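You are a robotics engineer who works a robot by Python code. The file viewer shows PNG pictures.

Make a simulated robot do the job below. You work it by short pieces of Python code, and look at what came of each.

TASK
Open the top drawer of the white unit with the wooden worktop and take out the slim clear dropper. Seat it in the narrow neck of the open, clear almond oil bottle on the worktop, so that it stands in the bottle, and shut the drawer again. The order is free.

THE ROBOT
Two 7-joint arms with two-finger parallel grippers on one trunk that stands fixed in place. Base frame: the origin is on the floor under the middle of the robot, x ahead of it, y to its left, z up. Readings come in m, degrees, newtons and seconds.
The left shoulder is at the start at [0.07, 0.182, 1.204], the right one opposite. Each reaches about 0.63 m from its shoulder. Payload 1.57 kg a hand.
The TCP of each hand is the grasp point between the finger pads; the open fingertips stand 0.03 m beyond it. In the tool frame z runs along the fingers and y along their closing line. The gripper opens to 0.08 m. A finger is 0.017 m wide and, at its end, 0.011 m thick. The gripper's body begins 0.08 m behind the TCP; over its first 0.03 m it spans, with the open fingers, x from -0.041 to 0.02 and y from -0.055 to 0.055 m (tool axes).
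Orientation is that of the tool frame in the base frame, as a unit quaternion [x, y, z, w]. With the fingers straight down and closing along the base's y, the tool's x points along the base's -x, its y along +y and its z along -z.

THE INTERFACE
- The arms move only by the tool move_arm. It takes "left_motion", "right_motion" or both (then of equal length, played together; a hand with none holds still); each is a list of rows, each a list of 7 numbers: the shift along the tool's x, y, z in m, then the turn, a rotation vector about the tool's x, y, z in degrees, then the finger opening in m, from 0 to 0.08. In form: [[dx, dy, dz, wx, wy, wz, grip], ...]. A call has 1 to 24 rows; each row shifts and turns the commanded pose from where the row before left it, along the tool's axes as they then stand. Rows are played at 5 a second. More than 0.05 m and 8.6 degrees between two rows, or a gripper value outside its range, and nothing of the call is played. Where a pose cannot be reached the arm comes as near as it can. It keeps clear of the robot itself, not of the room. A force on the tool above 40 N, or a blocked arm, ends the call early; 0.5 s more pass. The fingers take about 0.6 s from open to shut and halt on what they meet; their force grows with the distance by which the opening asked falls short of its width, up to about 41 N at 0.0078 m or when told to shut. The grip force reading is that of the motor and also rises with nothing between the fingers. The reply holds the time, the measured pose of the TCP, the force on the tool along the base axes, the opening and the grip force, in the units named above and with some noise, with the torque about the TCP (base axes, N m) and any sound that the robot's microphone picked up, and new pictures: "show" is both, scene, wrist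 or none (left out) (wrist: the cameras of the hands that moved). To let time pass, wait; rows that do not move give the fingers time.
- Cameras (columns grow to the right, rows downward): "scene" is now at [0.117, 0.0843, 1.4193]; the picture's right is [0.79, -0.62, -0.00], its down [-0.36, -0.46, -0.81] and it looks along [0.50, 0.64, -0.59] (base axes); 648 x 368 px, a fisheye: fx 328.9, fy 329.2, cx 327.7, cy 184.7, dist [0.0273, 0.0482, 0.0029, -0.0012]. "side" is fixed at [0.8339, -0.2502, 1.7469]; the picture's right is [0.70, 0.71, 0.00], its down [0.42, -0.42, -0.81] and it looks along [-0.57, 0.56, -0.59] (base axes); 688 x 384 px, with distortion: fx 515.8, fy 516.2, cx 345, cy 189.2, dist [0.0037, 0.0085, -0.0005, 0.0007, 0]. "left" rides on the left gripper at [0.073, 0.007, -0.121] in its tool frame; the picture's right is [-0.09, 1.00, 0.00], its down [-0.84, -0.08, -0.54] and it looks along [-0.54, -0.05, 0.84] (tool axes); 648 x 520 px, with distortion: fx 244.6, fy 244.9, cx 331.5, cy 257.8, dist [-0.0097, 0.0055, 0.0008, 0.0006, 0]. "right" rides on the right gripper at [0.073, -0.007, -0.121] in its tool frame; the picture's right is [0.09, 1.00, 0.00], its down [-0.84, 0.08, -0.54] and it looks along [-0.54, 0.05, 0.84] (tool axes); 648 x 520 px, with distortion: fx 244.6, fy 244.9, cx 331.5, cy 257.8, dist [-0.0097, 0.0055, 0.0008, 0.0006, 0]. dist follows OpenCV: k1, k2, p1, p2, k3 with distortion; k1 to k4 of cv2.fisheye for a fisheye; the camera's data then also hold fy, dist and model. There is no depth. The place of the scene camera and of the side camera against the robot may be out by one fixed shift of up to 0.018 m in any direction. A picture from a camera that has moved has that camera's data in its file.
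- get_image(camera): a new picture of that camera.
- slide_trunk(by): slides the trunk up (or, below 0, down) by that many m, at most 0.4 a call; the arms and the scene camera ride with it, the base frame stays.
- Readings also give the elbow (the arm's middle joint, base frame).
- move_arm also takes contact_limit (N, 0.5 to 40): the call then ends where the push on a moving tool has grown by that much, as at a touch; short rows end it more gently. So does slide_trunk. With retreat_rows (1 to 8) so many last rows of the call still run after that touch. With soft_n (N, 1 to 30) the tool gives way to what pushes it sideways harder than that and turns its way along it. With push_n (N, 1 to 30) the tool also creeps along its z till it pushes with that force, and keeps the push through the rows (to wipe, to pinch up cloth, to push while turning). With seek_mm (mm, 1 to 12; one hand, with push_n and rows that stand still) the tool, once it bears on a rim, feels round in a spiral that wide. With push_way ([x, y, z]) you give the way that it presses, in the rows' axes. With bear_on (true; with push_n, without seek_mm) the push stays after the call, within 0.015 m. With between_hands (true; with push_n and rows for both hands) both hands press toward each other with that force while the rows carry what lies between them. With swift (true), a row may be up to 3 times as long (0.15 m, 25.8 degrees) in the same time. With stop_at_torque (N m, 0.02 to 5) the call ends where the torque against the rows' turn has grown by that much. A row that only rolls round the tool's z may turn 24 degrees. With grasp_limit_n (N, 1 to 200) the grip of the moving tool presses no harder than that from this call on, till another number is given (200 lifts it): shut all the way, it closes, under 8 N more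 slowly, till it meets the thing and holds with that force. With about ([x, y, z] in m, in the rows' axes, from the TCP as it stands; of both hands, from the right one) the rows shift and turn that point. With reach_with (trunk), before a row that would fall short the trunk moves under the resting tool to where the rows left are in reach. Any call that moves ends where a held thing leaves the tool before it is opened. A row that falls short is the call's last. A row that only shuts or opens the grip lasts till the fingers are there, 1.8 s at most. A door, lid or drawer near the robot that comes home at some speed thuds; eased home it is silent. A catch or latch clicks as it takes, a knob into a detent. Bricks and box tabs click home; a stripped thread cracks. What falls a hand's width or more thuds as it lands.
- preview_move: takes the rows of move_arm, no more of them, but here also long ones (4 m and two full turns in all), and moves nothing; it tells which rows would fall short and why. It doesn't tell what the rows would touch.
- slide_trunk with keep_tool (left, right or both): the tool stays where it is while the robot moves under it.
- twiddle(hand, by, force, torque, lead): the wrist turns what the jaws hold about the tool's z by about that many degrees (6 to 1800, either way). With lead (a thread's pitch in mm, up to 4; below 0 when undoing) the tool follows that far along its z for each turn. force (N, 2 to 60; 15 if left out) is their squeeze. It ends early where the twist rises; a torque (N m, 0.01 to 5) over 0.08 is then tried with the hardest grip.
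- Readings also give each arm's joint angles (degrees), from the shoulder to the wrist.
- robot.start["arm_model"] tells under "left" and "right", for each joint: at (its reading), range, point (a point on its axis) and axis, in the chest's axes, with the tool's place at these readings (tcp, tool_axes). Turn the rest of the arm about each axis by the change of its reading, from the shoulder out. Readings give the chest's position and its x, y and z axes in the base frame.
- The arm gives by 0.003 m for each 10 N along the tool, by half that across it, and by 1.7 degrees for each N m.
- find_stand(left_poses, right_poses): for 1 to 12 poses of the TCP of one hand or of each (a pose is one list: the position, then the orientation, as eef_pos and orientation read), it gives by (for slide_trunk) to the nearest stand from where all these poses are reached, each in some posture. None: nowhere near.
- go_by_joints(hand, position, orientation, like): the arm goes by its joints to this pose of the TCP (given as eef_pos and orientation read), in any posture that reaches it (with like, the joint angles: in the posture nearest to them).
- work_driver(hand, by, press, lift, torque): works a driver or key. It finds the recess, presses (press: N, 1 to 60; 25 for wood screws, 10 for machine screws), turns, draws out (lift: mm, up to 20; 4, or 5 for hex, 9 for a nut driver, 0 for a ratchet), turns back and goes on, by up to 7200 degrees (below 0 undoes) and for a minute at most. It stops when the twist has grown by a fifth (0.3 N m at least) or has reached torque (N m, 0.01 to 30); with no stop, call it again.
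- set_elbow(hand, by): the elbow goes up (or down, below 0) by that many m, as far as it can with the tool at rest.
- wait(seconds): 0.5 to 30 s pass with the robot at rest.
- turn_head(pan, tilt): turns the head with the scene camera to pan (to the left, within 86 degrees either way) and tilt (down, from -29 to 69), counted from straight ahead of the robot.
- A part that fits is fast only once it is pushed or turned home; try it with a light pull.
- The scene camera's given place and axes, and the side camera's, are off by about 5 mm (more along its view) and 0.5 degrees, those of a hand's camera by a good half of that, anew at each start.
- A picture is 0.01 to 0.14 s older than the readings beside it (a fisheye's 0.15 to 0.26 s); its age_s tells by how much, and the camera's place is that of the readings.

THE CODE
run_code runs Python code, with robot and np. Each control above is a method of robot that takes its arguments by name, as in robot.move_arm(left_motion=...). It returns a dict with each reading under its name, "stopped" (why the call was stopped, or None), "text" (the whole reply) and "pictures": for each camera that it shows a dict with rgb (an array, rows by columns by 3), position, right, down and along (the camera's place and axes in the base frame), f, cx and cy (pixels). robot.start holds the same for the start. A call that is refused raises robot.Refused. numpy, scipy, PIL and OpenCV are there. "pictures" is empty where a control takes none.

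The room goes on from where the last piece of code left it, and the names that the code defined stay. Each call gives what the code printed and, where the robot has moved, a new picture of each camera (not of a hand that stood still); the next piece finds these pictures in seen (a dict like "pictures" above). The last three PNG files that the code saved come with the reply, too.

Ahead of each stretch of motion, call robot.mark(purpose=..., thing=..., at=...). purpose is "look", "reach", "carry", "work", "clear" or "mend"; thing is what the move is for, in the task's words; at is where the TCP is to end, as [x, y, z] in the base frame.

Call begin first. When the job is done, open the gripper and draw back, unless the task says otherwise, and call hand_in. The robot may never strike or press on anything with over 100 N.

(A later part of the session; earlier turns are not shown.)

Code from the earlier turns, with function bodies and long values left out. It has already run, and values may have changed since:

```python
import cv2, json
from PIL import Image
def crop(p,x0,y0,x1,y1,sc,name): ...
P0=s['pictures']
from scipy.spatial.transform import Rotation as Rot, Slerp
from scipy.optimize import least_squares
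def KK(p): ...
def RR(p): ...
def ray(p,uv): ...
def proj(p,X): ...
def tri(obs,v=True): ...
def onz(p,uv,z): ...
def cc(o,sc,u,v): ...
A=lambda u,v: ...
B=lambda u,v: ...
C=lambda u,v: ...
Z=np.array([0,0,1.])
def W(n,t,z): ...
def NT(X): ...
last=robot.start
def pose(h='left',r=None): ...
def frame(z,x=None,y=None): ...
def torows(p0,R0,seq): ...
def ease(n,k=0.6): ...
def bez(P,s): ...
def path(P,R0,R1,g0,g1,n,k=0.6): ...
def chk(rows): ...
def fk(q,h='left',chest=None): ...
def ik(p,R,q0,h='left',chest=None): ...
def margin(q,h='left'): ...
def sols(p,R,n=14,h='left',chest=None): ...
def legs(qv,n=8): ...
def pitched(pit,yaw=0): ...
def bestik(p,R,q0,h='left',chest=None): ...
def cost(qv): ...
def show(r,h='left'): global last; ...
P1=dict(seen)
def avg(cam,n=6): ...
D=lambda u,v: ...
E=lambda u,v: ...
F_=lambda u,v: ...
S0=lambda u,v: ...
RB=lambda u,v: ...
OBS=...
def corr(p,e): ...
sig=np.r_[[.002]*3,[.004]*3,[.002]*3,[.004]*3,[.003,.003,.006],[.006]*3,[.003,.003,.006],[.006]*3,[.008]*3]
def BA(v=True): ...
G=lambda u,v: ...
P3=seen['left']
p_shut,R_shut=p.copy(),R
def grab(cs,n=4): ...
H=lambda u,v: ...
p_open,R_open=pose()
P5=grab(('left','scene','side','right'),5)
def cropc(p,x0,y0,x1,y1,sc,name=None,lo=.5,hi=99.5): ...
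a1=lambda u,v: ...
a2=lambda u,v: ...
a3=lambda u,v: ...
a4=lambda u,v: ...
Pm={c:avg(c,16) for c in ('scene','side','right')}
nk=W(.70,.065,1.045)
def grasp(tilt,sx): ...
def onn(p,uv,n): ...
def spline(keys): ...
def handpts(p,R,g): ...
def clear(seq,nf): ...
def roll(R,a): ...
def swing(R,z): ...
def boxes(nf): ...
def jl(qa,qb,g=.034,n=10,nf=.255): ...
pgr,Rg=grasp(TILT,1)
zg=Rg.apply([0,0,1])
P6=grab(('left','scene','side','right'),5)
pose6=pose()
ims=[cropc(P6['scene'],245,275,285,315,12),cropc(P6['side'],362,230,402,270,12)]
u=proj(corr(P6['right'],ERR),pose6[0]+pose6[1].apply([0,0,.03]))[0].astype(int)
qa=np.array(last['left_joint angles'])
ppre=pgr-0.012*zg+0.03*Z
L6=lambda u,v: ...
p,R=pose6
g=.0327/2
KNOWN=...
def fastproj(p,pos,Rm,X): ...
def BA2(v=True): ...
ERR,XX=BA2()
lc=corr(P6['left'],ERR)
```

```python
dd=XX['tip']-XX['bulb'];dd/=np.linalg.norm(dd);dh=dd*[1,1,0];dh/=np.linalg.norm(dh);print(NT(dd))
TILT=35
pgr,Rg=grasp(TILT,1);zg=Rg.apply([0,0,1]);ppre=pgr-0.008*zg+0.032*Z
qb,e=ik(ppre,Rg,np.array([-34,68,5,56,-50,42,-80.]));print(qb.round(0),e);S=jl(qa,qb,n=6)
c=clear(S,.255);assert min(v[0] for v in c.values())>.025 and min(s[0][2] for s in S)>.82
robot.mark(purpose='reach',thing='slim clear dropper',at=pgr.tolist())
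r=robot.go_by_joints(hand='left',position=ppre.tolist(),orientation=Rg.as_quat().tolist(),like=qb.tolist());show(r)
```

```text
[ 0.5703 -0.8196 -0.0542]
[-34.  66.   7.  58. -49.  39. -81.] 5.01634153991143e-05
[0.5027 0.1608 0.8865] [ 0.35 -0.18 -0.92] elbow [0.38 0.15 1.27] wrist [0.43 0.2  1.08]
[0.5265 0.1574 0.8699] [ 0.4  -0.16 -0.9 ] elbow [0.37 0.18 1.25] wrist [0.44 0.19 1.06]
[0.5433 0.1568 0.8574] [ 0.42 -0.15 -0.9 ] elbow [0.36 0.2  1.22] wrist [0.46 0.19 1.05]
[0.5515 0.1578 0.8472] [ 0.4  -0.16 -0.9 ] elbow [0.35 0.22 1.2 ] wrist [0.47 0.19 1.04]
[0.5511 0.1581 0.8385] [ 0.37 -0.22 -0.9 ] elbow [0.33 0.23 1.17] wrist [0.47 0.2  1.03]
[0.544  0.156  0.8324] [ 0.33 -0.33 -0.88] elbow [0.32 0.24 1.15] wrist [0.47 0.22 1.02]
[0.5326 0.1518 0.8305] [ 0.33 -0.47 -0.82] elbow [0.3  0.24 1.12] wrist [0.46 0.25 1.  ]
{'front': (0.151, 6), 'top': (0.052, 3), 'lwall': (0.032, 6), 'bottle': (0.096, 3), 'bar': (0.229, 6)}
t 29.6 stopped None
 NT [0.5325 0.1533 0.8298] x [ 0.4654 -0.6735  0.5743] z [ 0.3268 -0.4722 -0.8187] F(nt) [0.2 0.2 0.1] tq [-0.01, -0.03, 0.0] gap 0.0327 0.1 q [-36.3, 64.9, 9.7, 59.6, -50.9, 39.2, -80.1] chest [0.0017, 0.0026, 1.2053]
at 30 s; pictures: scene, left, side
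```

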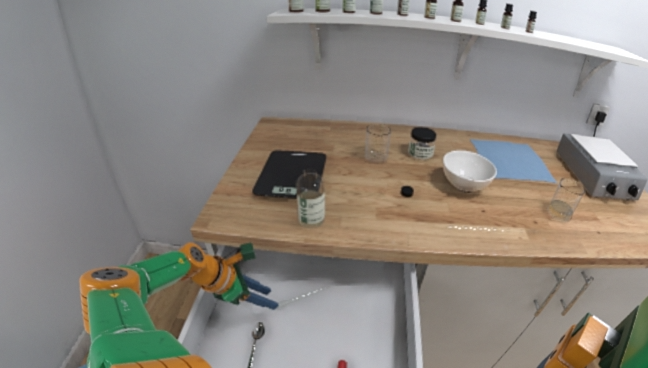

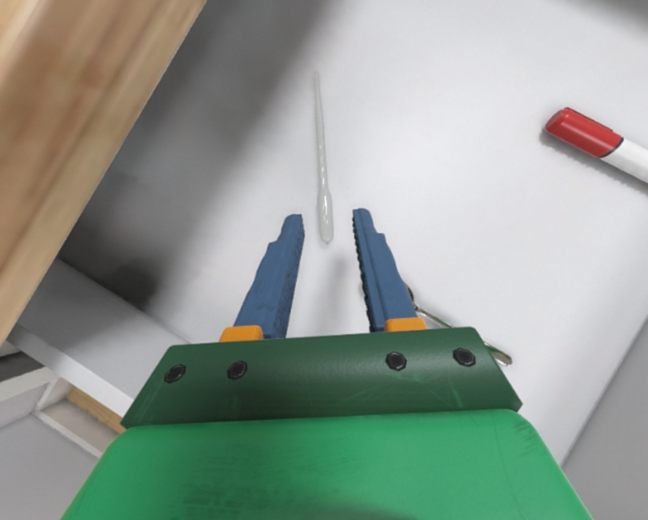

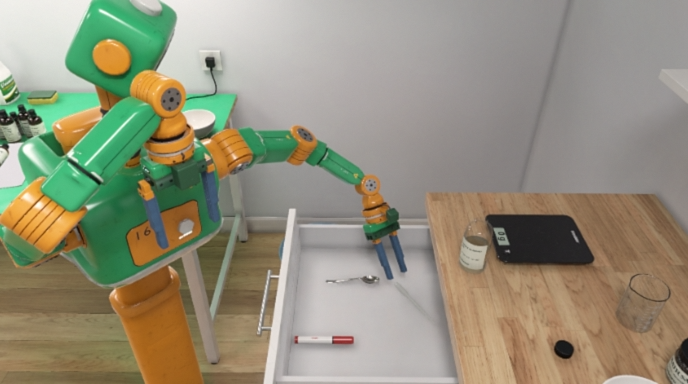

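```python
P7=grab(('left','scene','side','right'),5);pose7=pose()
cropc(P7['left'],270,55,390,260,6,'a.png',lo=15)
lc=corr(P7['left'],ERR);print((proj(lc,[XX['bulb'],XX['shoulder'],XX['tip']])-[270,55]+.5)*6-.5)
l6=corr(P6['left'],ERR)
sp=[onz(l6,uv,.769) for uv in [(333,232),(345,237),(355,250),(327,243)]]
print(NT(np.array(sp)));print(Rg.inv().apply(np.array(sp)-pgr))
p,R=pose7
Rb=frame(pitched(TILT+2.5,0),x=-Z);pb=nk+Z*0.155-Rb.apply([0,0,.03])
tail=[(pgr-.004*Z,Rg,0),(pgr+.06*Z,Rg,0)]+path([pgr+.06*Z,W(.5,.14,1.2),pb],Rg,Rb,0,0,12,0)+[(pb-.14*Z,Rb,0)]
print(robot.preview_move(left_motion=torows(p,R,tail))['text'])
```

```text
left pos sd [0. 0. 0.]
scene pos sd [0. 0. 0.]
side pos sd [0. 0. 0.]
right pos sd [0. 0. 0.]
[[ 347.4431 1124.4202]
 [ 311.254   778.0507]
 [ 269.2547   75.2832]]
[[0.4961 0.1563 0.769 ]
 [0.4859 0.1474 0.769 ]
 [0.4688 0.1439 0.769 ]
 [0.4886 0.1671 0.769 ]]
[[-0.037   0.0273  0.0021]
 [-0.0358  0.0408  0.0029]
 [-0.0415  0.0568 -0.001 ]
 [-0.0478  0.0274 -0.0054]]
every row is in reach
at 30 s; pictures: scene, side, a.png
```

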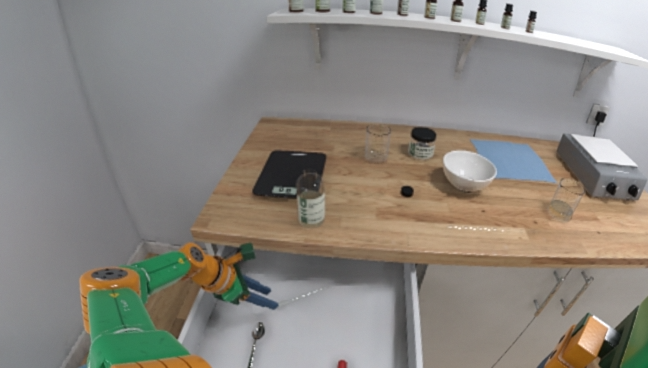

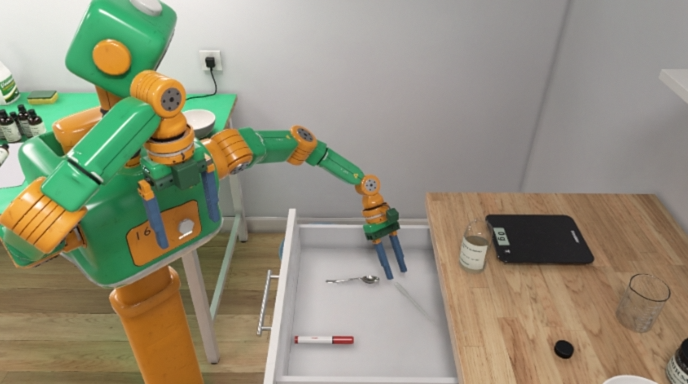

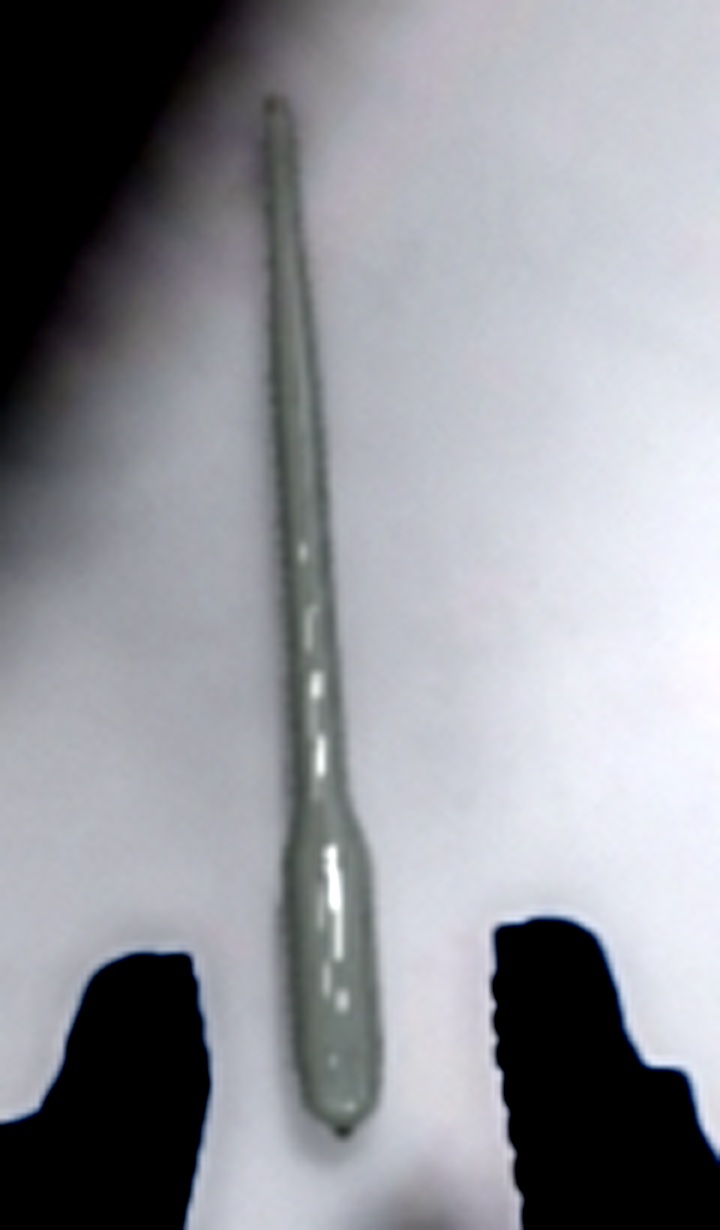

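```python
L7=lambda u,v:(P7['left'],cc((270,55),6,u,v))
OBS['bulb'].append(L7(342,1131));OBS['shoulder'].append(L7(323,790));OBS['tip'].append(L7(276,95))
ERR,XX=BA2(False);print(NT(np.array([XX[k] for k in('bulb','shoulder','tip')])),np.linalg.norm(XX['bulb']-XX['tip']),ERR[:6])
lc=corr(P7['left'],ERR)
bu=onz(lc,L7(342,1131)[1],XX['bulb'][2]);ti=onz(lc,L7(276,95)[1],XX['tip'][2]);print(NT(bu),NT(ti))
dh=(ti-bu)*[1,1,0];dh/=np.linalg.norm(dh)
a=np.radians(TILT);zg=-Z*np.cos(a)+dh*np.sin(a);Rg=frame(zg,x=dh)
tipc=(bu+XX['bulb'])/2+dh*0.0175;tipc[2]=XX['bulb'][2]-0.0085+0.0085*np.sin(a);pgr=tipc-.03*zg;print(NT(pgr))
p,R=pose()
seq=path([p,pgr+.015*Z,pgr+.004*Z],R,Rg,.028,.028,6,0)+[(pgr+h*Z,Rg,.028) for h in(.003,.002,.001,0,-.001,-.002,-.003,-.004)]
r=robot.move_arm(left_motion=torows(p,R,seq),contact_limit=2.5);show(r)
```

```text
[[0.5351 0.1493 0.7701]
 [0.5636 0.1093 0.7668]
 [0.6236 0.0213 0.7617]] 0.15586275535868374 [ 0.0036  0.005  -0.0001 -0.0018  0.0016 -0.0012]
[0.5353 0.1498 0.7701] [0.6224 0.0222 0.7617]
[0.5354 0.1493 0.7911]
t 33.3 stopped stopped in row 14 (left hand): the force on the tool changed by as much as was asked; the commanded pose now lies on the row's line, as far along as the tool got
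 NT [0.5349 0.1484 0.7896] x [ 0.467  -0.6724  0.5743] z [ 0.3273 -0.4719 -0.8186] F(nt) [-0.2  0.9  0.9] tq [0.01, 0.01, -0.02] gap 0.0278 0.0 q [-11.6, 56.4, -2.5, 38.9, -56.5, 45.7, -90.0] chest [0.0022, 0.002, 1.2043]
  left joints allow a turn about the tool's z of [80.0, -280.0]
  stopped in row 14 (left hand) the force on the tool changed by as much as was asked; the commanded pose now lies on the row's line, as far along as the tool got
at 33 s; pictures: scene, left, side
```

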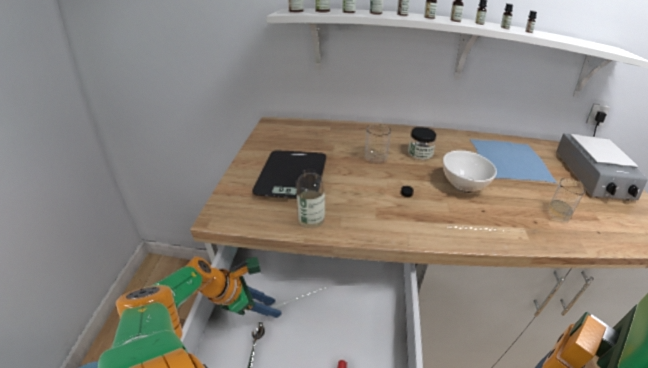

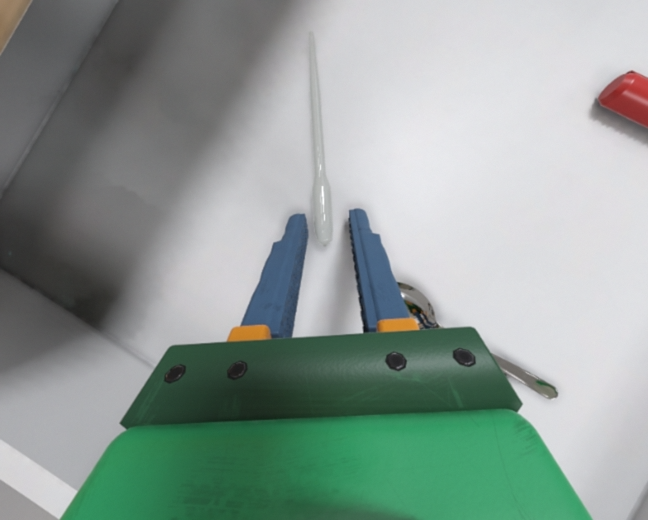

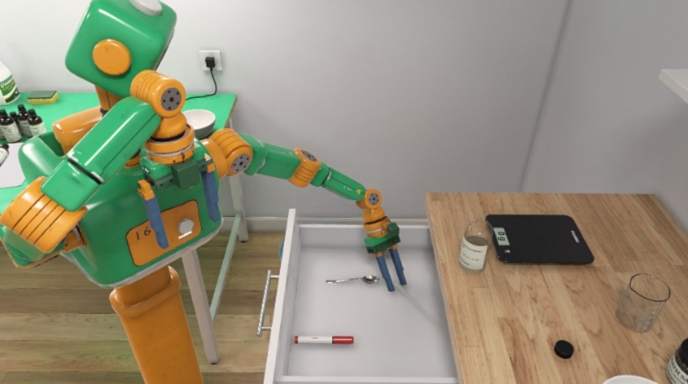

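```python
p,R=pose()
d=R.inv().apply(Z*.0007)+[0,-.0022,0]
r=robot.move_arm(left_motion=[[*map(float,d),0,0,0,.028],[0,0,0,0,0,0,0]],grasp_limit_n=9);show(r)
P8=grab(('left',),4);pose8=pose()
cropc(P8['left'],270,20,390,260,5,'a.png',lo=15)
```

```text
t 35.2 stopped None
 NT [0.5373 0.1494 0.7907] x [ 0.4654 -0.6735  0.5743] z [ 0.3268 -0.4722 -0.8187] F(nt) [ 0.5 -0.2 -0.4] tq [-0.01, -0.01, -0.03] gap 0.0124 10.5 q [-11.1, 56.5, -2.6, 38.2, -56.5, 46.1, -90.3] chest [0.0026, 0.0021, 1.2044]
  left joints allow a turn about the tool's z of [80.0, -280.0]
left pos sd [0. 0. 0.]
at 35 s; pictures: scene, left, side, a.png
```

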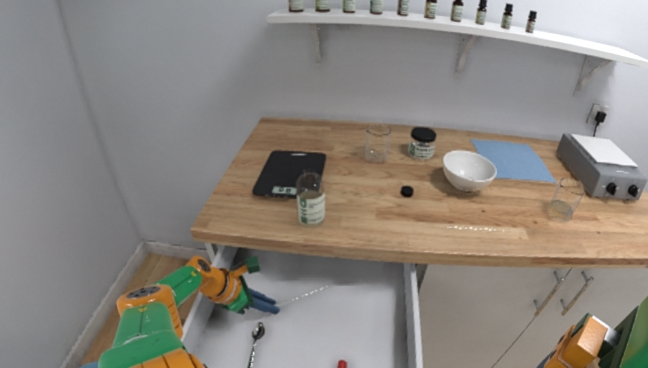

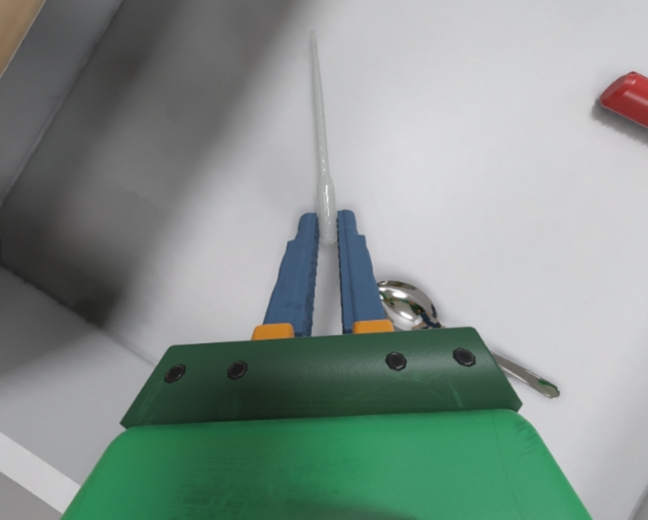

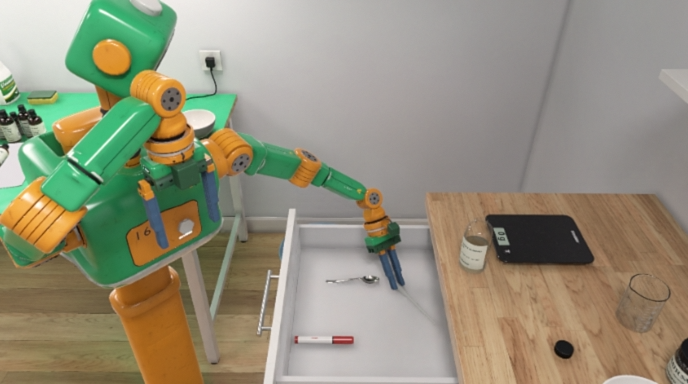

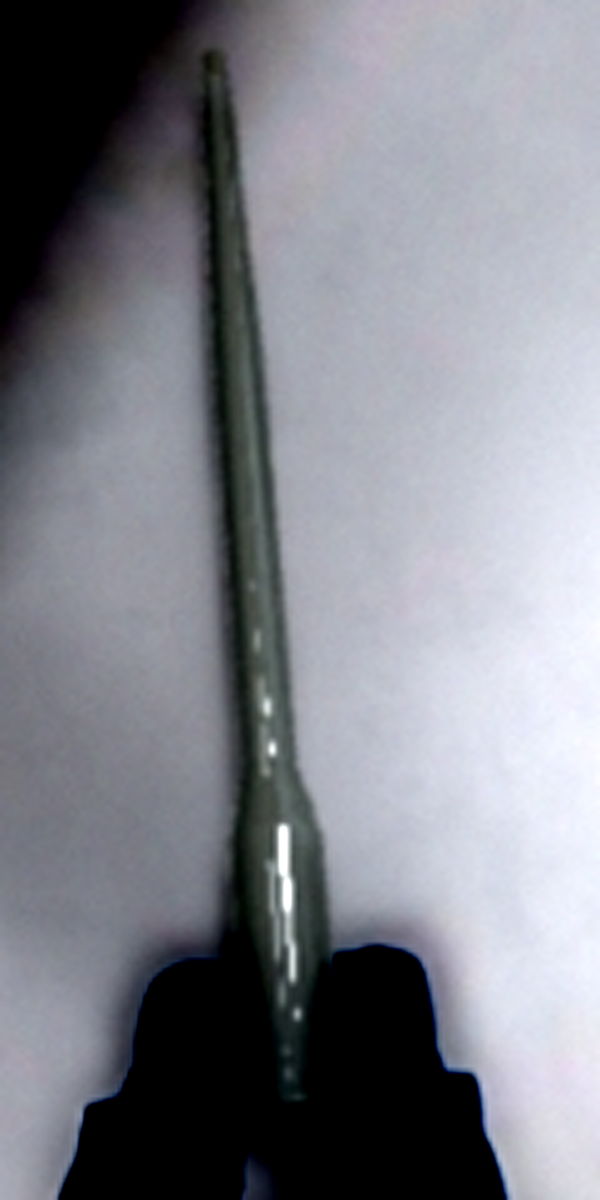

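```python
p,R=pose8;lc=corr(P8['left'],ERR)
tip_uv=cc((270,20),5,212,48)
tipT=R.inv().apply(onz(lc,tip_uv,.7615)-p);bulbT=R.inv().apply(onz(lc,(328.8,245.5),.7690)-p);print(tipT,bulbT,np.linalg.norm(tipT-bulbT))
axT=(tipT-bulbT)/np.linalg.norm(tipT-bulbT);print(axT,np.degrees(np.arctan2(axT[2],axT[0])))
SB=lambda u,v:(P0['side'],cc((450,200),12,u,v))
sil=[E(255,640),E(470,660),E(865,702),E(290,197),E(820,185),RB(135,338),RB(380,565),RB(385,160),RB(640,345),F_(333,360),F_(350,560),F_(560,345),F_(558,530),SB(160,432),SB(114,700),SB(490,540),SB(432,760)]
def fitcyl(sil):
    rays=[ray(corr(p,ERR),uv) for p,uv in sil]
    def f(x):
        return [abs((x[0]-o[0])*d[1]-(x[1]-o[1])*d[0])/np.hypot(*d[:2])-x[2] for o,d in rays]
    s=least_squares(f,[*W(.698,.068,0)[:2],.029],x_scale=.01);print(NT([*s.x[:2],0]),s.x[2],(s.fun*1000).round(1));return s.x
bx=fitcyl(sil)
print(NT(tri([(corr(Pm['scene'],ERR),cc((290,160),16,312,195)),(corr(Pm['right'],ERR),cc((592,296),16,1655-1280,425))])))
def overlay(p,box,sc,circles,pts=(),**kw):
    im=cropc(p,*box,sc,**kw).copy();c=corr(p,ERR)
    tf=lambda X:((proj(c,X)-box[:2]+.5)*sc-.5).round().astype(np.int32)
    for (x,y,z,r_) in circles:
        th=np.linspace(0,2*np.pi,25)[:-1]
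        for u in tf(np.c_[x+r_*np.cos(th),y+r_*np.sin(th),z+0*th]): cv2.circle(im,tuple(map(int,u)),2,(255,0,0),-1)
    if len(pts):
        for u in tf(pts): cv2.circle(im,tuple(map(int,u)),3,(0,90,255),-1)
    return im
cs=[(*bx[:2],z,r_) for z,r_ in((.908,bx[2]),(.9295,bx[2]),(.9985,bx[2]),(1.044,.012))]
Image.fromarray(np.hstack([overlay(Pm['scene'],(285,160,335,230),10,cs,hi=90),overlay(Pm['side'],(452,205,502,275),10,cs),overlay(Pm['right'],(540,262,630,332),10,cs,hi=90)])).save('a.png')
```

```text
[0.1118 0.0015 0.1141] [-0.0137  0.0024  0.0169] 0.15869806485830917
[ 0.7906 -0.0061  0.6123] 37.75851955251695
[0.6975 0.0699 0.    ] 0.030113225528210094 [-0.6 -1.  -0.8  1.9  1.1 -0.5  1.6 -0.6 -1.6 -0.  -0.9  1.5  0.8  0.7  0.2 -0.2 -1.6]
  X [0.4431 0.5426 1.0454] res [[0.1, -0.1], [0.0, -0.2]]
[0.697  0.0703 1.0454]
at 35 s; pictures: a.png
```

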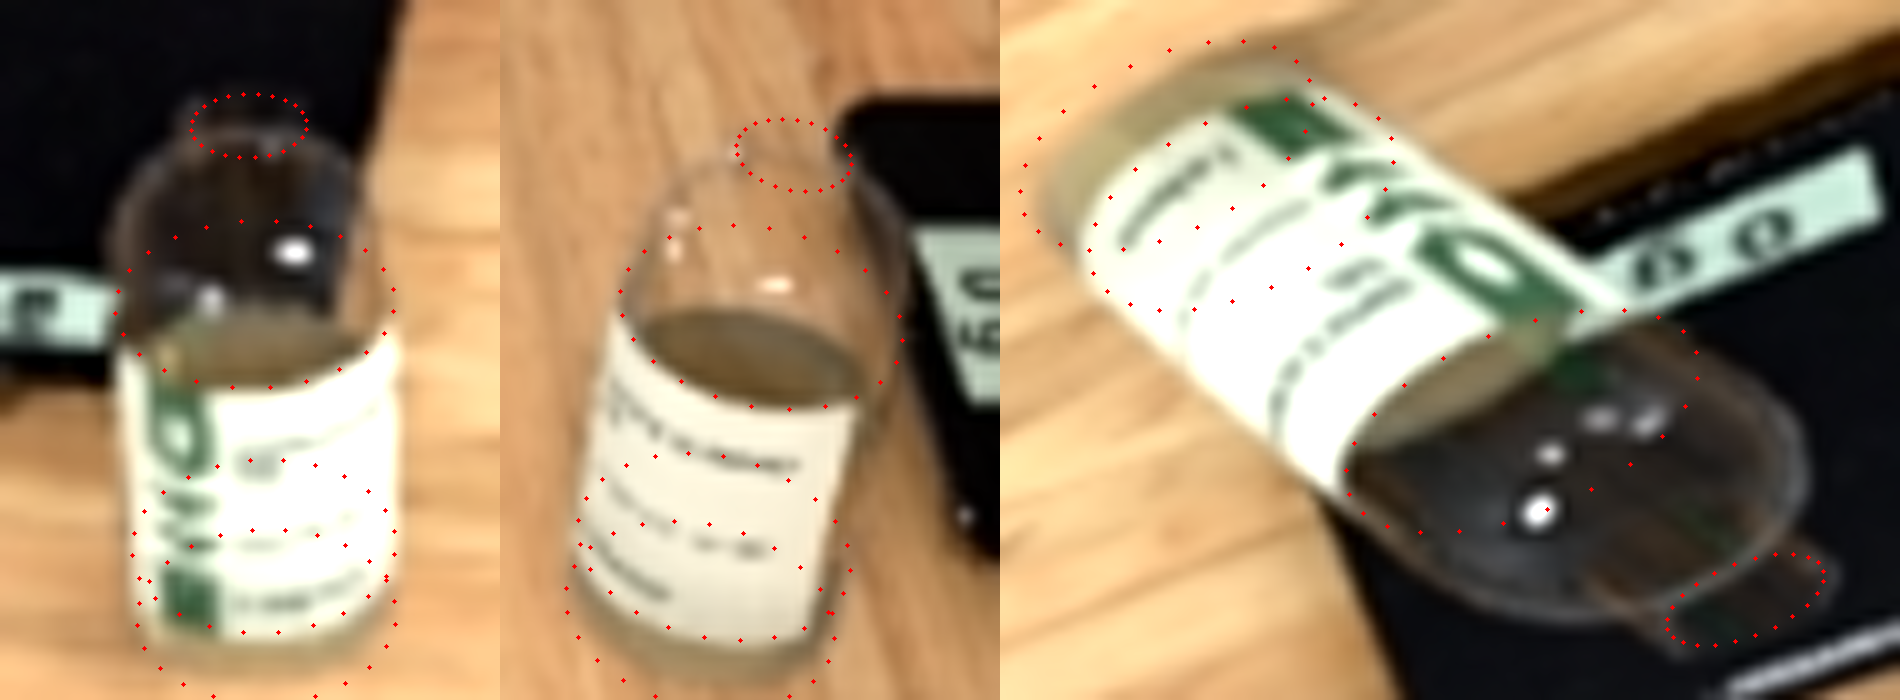

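```python
nk=np.array([*bx[:2],1.045])
def upright(yaw):
    R0_=frame(pitched(37.7,yaw),x=-Z);a=R0_.apply(axT);ax=np.cross(a,-Z)
    return Rot.from_rotvec(ax/np.linalg.norm(ax)*np.arcsin(np.linalg.norm(ax)))*R0_
p,R=pose()
for yaw in (-10,):
    Rb=upright(yaw);print(np.degrees((R.inv()*Rb).magnitude()))
    pb=nk+0.018*Z-Rb.apply(tipT)
    n=24;w=np.r_[0,.25,.6,.9,np.ones(16),.9,.6,.3,.1];sr=np.cumsum(w)/w.sum();sl=Slerp([0,1],Rot.concatenate([R,Rb]))
    seq=[(bez([p,W(.50,.155,.95),W(.53,.14,1.15),pb+W(-.09,.02,.012),pb],s),sl(min(1,a)),0.) for s,a in zip(ease(n,.7),sr)]
    rows=torows(p,R,seq);chk(rows);print(clear(seq,.255))
    for a,b,g in seq: print(NT(a),NT(a+b.apply(tipT)))
    print(robot.preview_move(left_motion=rows)['text'])
    print(robot.preview_move(left_motion=torows(p,R,seq[1::2]+[(pb-h*Z,Rb,0) for h in(.04,.08,.12,.15)]))['text'])
```

```text
147.83089984876702
24 rows; max step 0.0343 7.52
{'front': (0.149, 1), 'top': (0.06, 0), 'lwall': (0.019, 0), 'bottle': (0.109, 11), 'bar': (0.222, 0)}
[0.5351 0.1497 0.8006] [0.6232 0.0198 0.7714]
[0.5324 0.1501 0.8145] [0.6178 0.0187 0.7838]
[0.5294 0.1503 0.8324] [0.6086 0.016  0.7979]
[0.5265 0.1504 0.8542] [0.5962 0.0126 0.8133]
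[0.5241 0.1501 0.8796] [0.5834 0.01   0.8309]
[0.5227 0.1493 0.9082] [0.5718 0.0085 0.851 ]
[0.5224 0.1478 0.9393] [0.5618 0.0078 0.8733]
[0.5236 0.1456 0.9723] [0.5539 0.008  0.897 ]
[0.5266 0.1424 1.0062] [0.5485 0.0089 0.9213]
[0.5313 0.1384 1.0399] [0.5458 0.0104 0.9455]
[0.5378 0.1335 1.0724] [0.5459 0.0123 0.9687]
[0.546  0.1279 1.1028] [0.5489 0.0148 0.9901]
[0.5558 0.1216 1.1303] [0.5547 0.0178 1.0089]
[0.5669 0.115  1.1542] [0.5631 0.0213 1.0249]
[0.579  0.1082 1.1743] [0.5739 0.0256 1.0378]
[0.5918 0.1016 1.1904] [0.5868 0.0305 1.0475]
[0.605  0.0953 1.2027] [0.6014 0.0363 1.0543]
[0.6181 0.0896 1.2114] [0.6174 0.0428 1.0587]
[0.6308 0.0847 1.2171] [0.6341 0.05   1.0613]
[0.6427 0.0805 1.2204] [0.6514 0.0577 1.0626]
[0.6534 0.0771 1.2219] [0.6679 0.0648 1.0633]
[0.6627 0.0745 1.2222] [0.6814 0.0688 1.0637]
[0.6702 0.0726 1.2218] [0.6912 0.0702 1.0635]
[0.6757 0.0713 1.2212] [0.6975 0.0699 1.063 ]
every row is in reach
every row is in reach
at 35 s; pictures: scene, side
```

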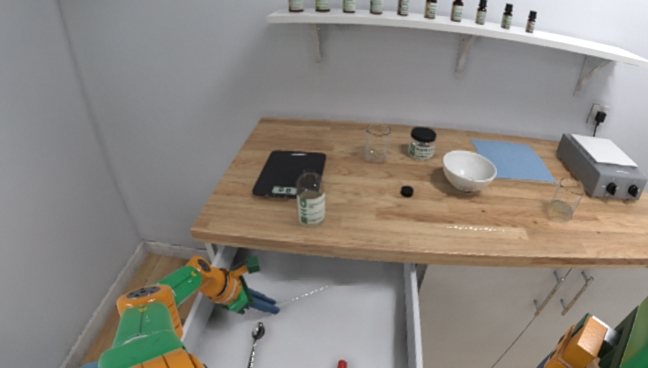

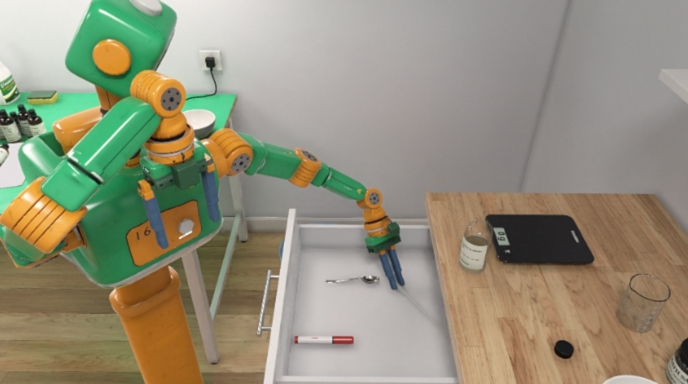

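```python
BG=grab(('scene','side','right'),8)
robot.mark(purpose='carry',thing='slim clear dropper',at=pb.tolist())
r=robot.move_arm(left_motion=rows);show(r)
P9=grab(('left','scene','side','right'),8);pose9=pose()
p,R=pose9
cs=[(*bx[:2],1.045,.013)];pts=[p+R.apply(tipT)]
Image.fromarray(np.hstack([overlay(P9['scene'],(285,125,335,205),9,cs,pts),overlay(P9['side'],(462,165,512,245),9,cs,pts),overlay(P9['right'],(588,290,648,370),9,cs,pts)])).save('a.png')
Image.fromarray(overlay(P9['left'],(250,0,380,110),8,cs,pts)).save('b.png')
```

```text
scene pos sd [0. 0. 0.]
side pos sd [0. 0. 0.]
right pos sd [0. 0. 0.]
t 40.5 stopped None
 NT [0.677  0.0706 1.2215] x [-0.6011  0.1181 -0.7904] z [ 0.7785 -0.137  -0.6125] F(nt) [ 0.4  0.6 -0.4] tq [0.01, -0.01, 0.0] gap 0.0123 10.7 q [-46.3, 101.8, 77.3, 74.1, -114.3, 74.5, -154.5] chest [0.002, 0.0022, 1.2043]
  left joints allow a turn about the tool's z of [10.0, -330.0]
left pos sd [0. 0. 0.]
scene pos sd [0. 0. 0.]
side pos sd [0. 0. 0.]
right pos sd [0. 0. 0.]
at 41 s; pictures: scene, left, side, a.png, b.png
```

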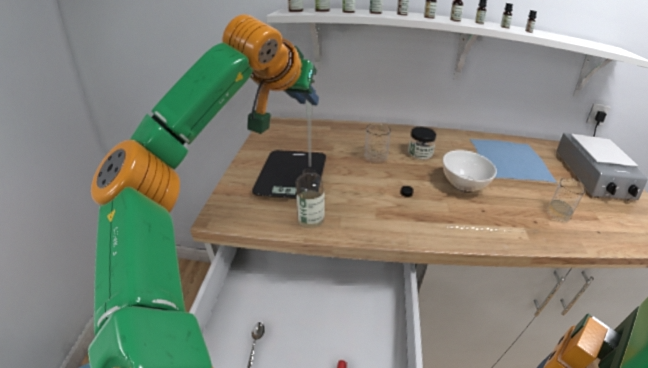

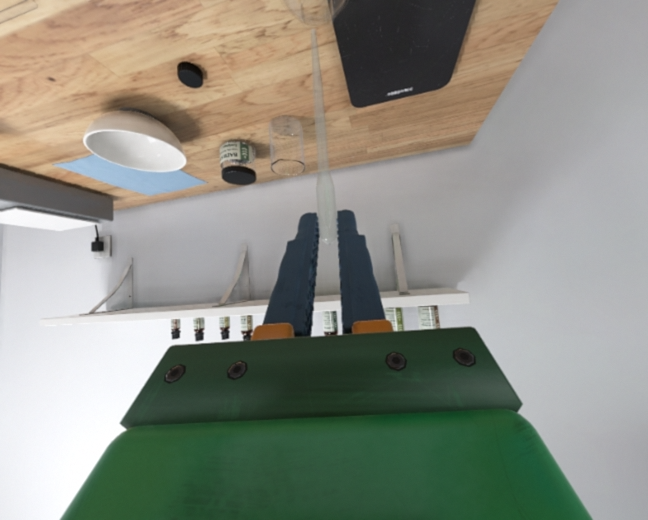

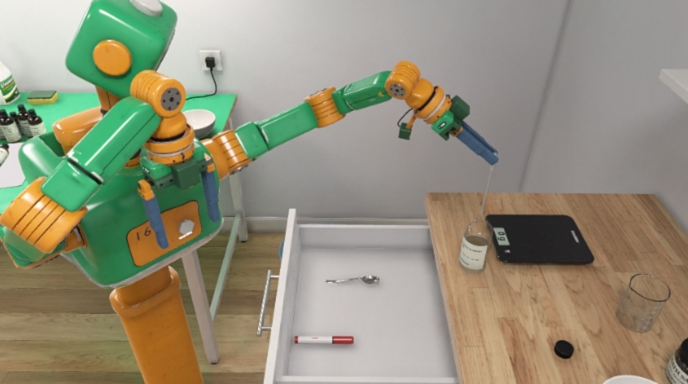

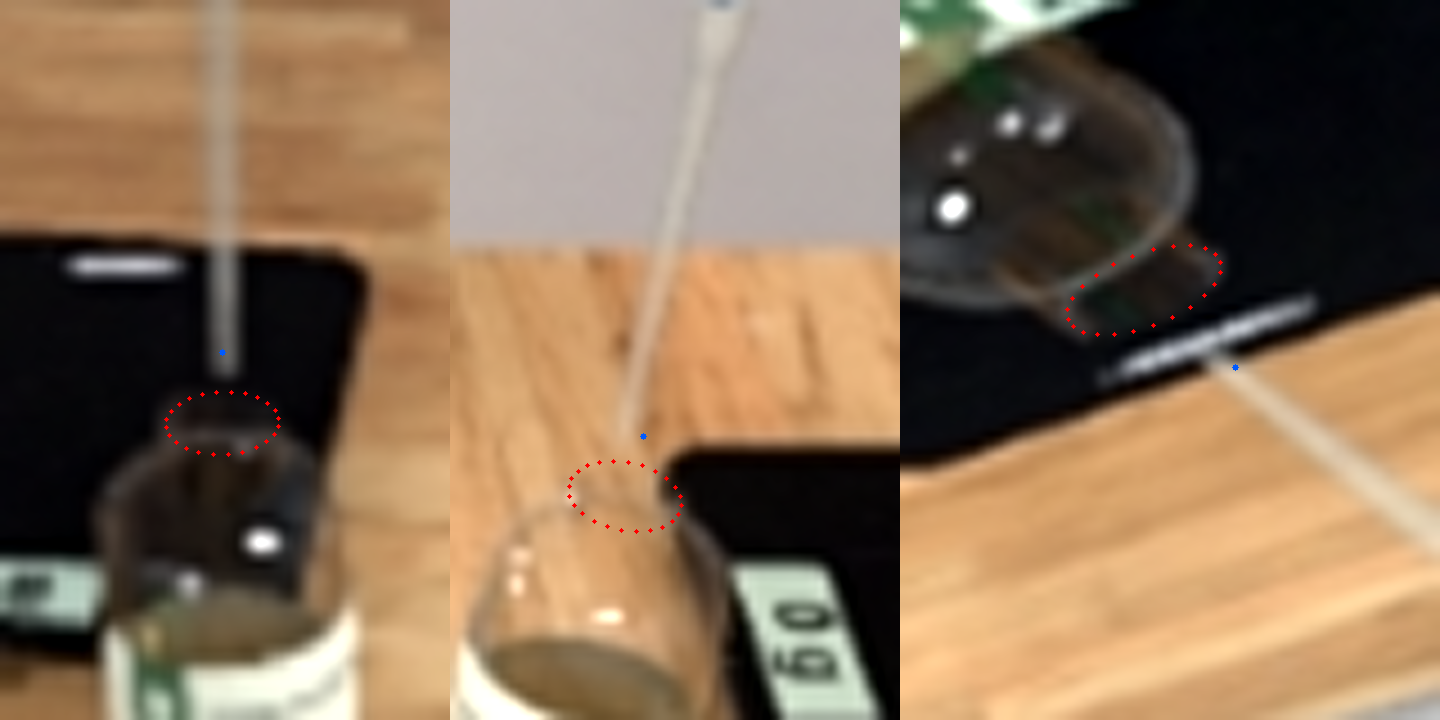

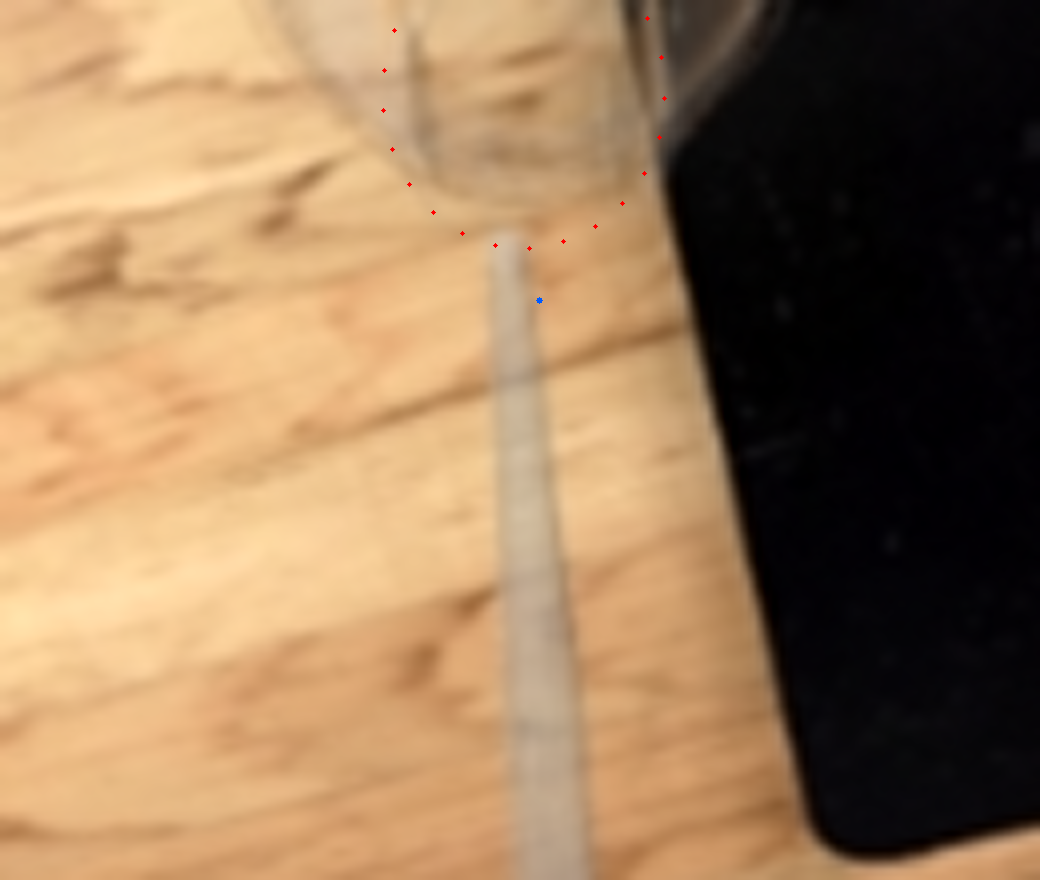

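```python
for nm,Pp,(p,R) in (('0',P0['left'],pose('left',robot.start)),('3',P3,(p_shut,R_shut)),('5',P5['left'],(p_open,R_open)),('6',P6['left'],pose6),('7',P7['left'],pose7),('8',P8['left'],pose8),('9',P9['left'],pose9)):
    e=R.inv().apply(Pp['position']-p)-[.073,.007,-.121]
    print(nm,'tool',e,'base',R.apply(e),R.inv().apply(Pp['along']),R.inv().apply(Pp['right']))
def diffim(c,box,sc,Pn,Pb):
    a=Pn[c]['rgbf'];b=Pb[c]['rgbf'];x0,y0,x1,y1=box
    g=np.median(a[y0:y1,x0:x1]/np.maximum(b[y0:y1,x0:x1],1),axis=(0,1))
    return cropc({'rgbf':a-b*g},*box,sc,lo=.1,hi=99.9)
Image.fromarray(np.hstack([diffim('scene',(290,140,330,180),14,P9,BG),diffim('side',(465,185,505,225),14,P9,BG),diffim('right',(608,315,648,355),14,P9,BG)])).save('a.png')
cropc(P9['left'],280,0,352,45,16,'b.png',lo=27)
```

```text
0 tool [ 0.0033 -0.0022 -0.0016] base [-0.0033 -0.0022  0.0016] [-0.5387 -0.0516  0.8409] [-0.0938  0.9956  0.001 ]
3 tool [ 0.0004 -0.0001 -0.0011] base [-0.001  -0.0004  0.0006] [-0.5411 -0.0502  0.8393] [-0.0926  0.9957 -0.0002]
5 tool [ 0.0013 -0.     -0.0002] base [-0.001   0.0009  0.0002] [-0.5385 -0.05    0.8411] [-0.0928  0.9957 -0.0002]
6 tool [-0.0018 -0.     -0.0011] base [-0.0019 -0.0008  0.0003] [-0.5411 -0.0492  0.8395] [-0.0925  0.9957 -0.0012]
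7 tool [-0.0004  0.0022 -0.0002] base [-0.0008 -0.0021 -0.0001] [-0.541  -0.0497  0.8396] [-0.092   0.9958 -0.0004]
8 tool [-0.0007  0.0013 -0.0004] base [-0.0011 -0.0011 -0.0001] [-0.5411 -0.0499  0.8395] [-0.0925  0.9957 -0.0005]
9 tool [ 0.0031 -0.0015 -0.0009] base [-0.0013 -0.0027 -0.002 ] [-0.5388 -0.0496  0.8409] [-0.091   0.9959  0.0004]
at 41 s; pictures: a.png, b.png
```

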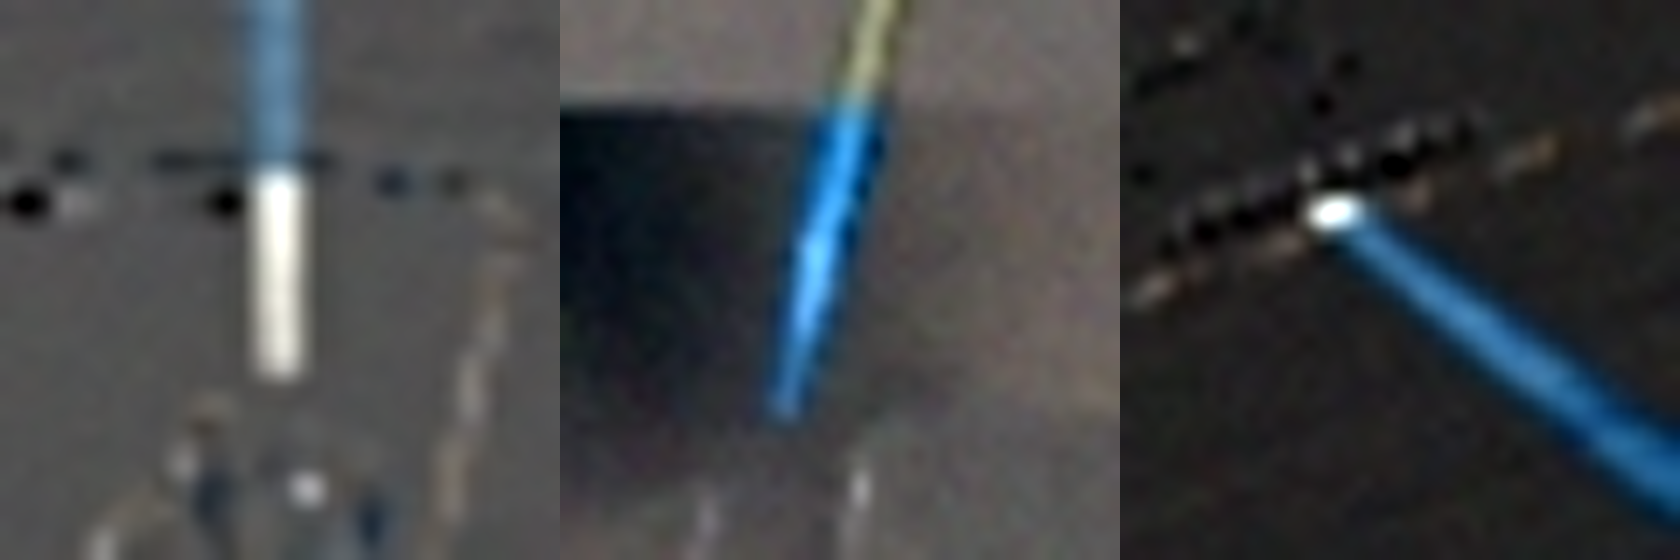

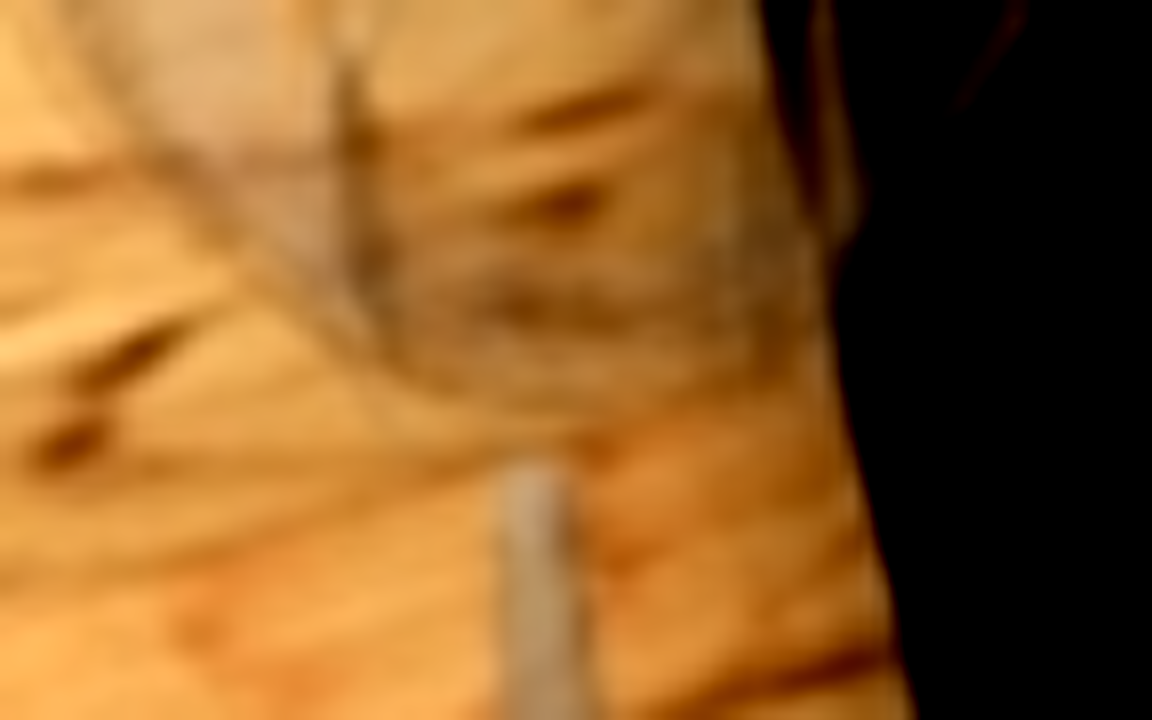

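```python
C9={c:corr(P9[c],ERR) for c in P9}
tipW=tri([(C9['scene'],cc((290,140),14,279,380)),(C9['side'],cc((465,185),14,783-560,420)),(C9['left'],cc((280,0),16,531,462))]);print(NT(tipW),'neck',NT(nk))
shW=tri([(C9['side'],cc((462,165),9,708-450,78)),(C9['left'],cc((270,20),5,270,765))]);print(NT(shW),np.linalg.norm(shW-tipW))
print('neck by hand cam',NT(onn(C9['left'],cc((280,0),16,580,200),NT(nk)[0])))
off=(nk-tipW)*[1,1,0];print(NT(off))
assert np.linalg.norm(off)<.008
p,R=pose()
h=tipW[2]-1.045
seq=[(p+off*.5-Z*.002,R,0),(p+off-Z*.005,R,0)]+[(p+off-Z*d,R,0) for d in np.linspace(.005,h+.02,7)[1:]]
robot.mark(purpose='carry',thing='slim clear dropper',at=(p+off-Z*(h+.125)).tolist())
r=robot.move_arm(left_motion=torows(p,R,seq),contact_limit=3);show(r)
PA=grab(('left','scene','side','right'),6);poseA=pose()
pts=[tipW+poseA[0]-p]
Image.fromarray(np.hstack([overlay(PA['scene'],(285,135,335,215),9,cs,pts),overlay(PA['side'],(457,175,507,255),9,cs,pts),overlay(PA['right'],(588,280,648,360),9,cs,pts)])).save('a.png')
Image.fromarray(overlay(PA['left'],(250,0,380,130),8,cs,pts)).save('b.png')
```

```text
X [0.4424 0.5389 1.0601] res [[0.1, -0.4], [0.0, 0.1], [0.1, -1.4]]
[0.6938 0.0682 1.0601] neck [0.6975 0.0699 1.045 ]
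  X [0.445  0.5395 1.1675] res [[0.1, -0.2], [-0.4, -0.7]]
[0.6961 0.0668 1.1675] 0.10738982766595687
neck by hand cam [0.6975 0.0705 1.0448]
[0.0037 0.0017 0.    ]
t 42.5 stopped None
 NT [0.6799 0.0701 1.186 ] x [-0.5992  0.1169 -0.792 ] z [ 0.78   -0.1375 -0.6105] F(nt) [ 0.6 -0.4 -0.4] tq [-0.01, 0.0, -0.02] gap 0.0123 11.4 q [-49.3, 97.3, 73.7, 79.0, -115.6, 68.5, -150.7] chest [0.0019, 0.0022, 1.2043]
  left joints allow a turn about the tool's z of [20.0, -320.0]
left pos sd [0. 0. 0.]
scene pos sd [0. 0. 0.]
side pos sd [0. 0. 0.]
right pos sd [0. 0. 0.]
at 43 s; pictures: scene, left, side, a.png, b.png
```

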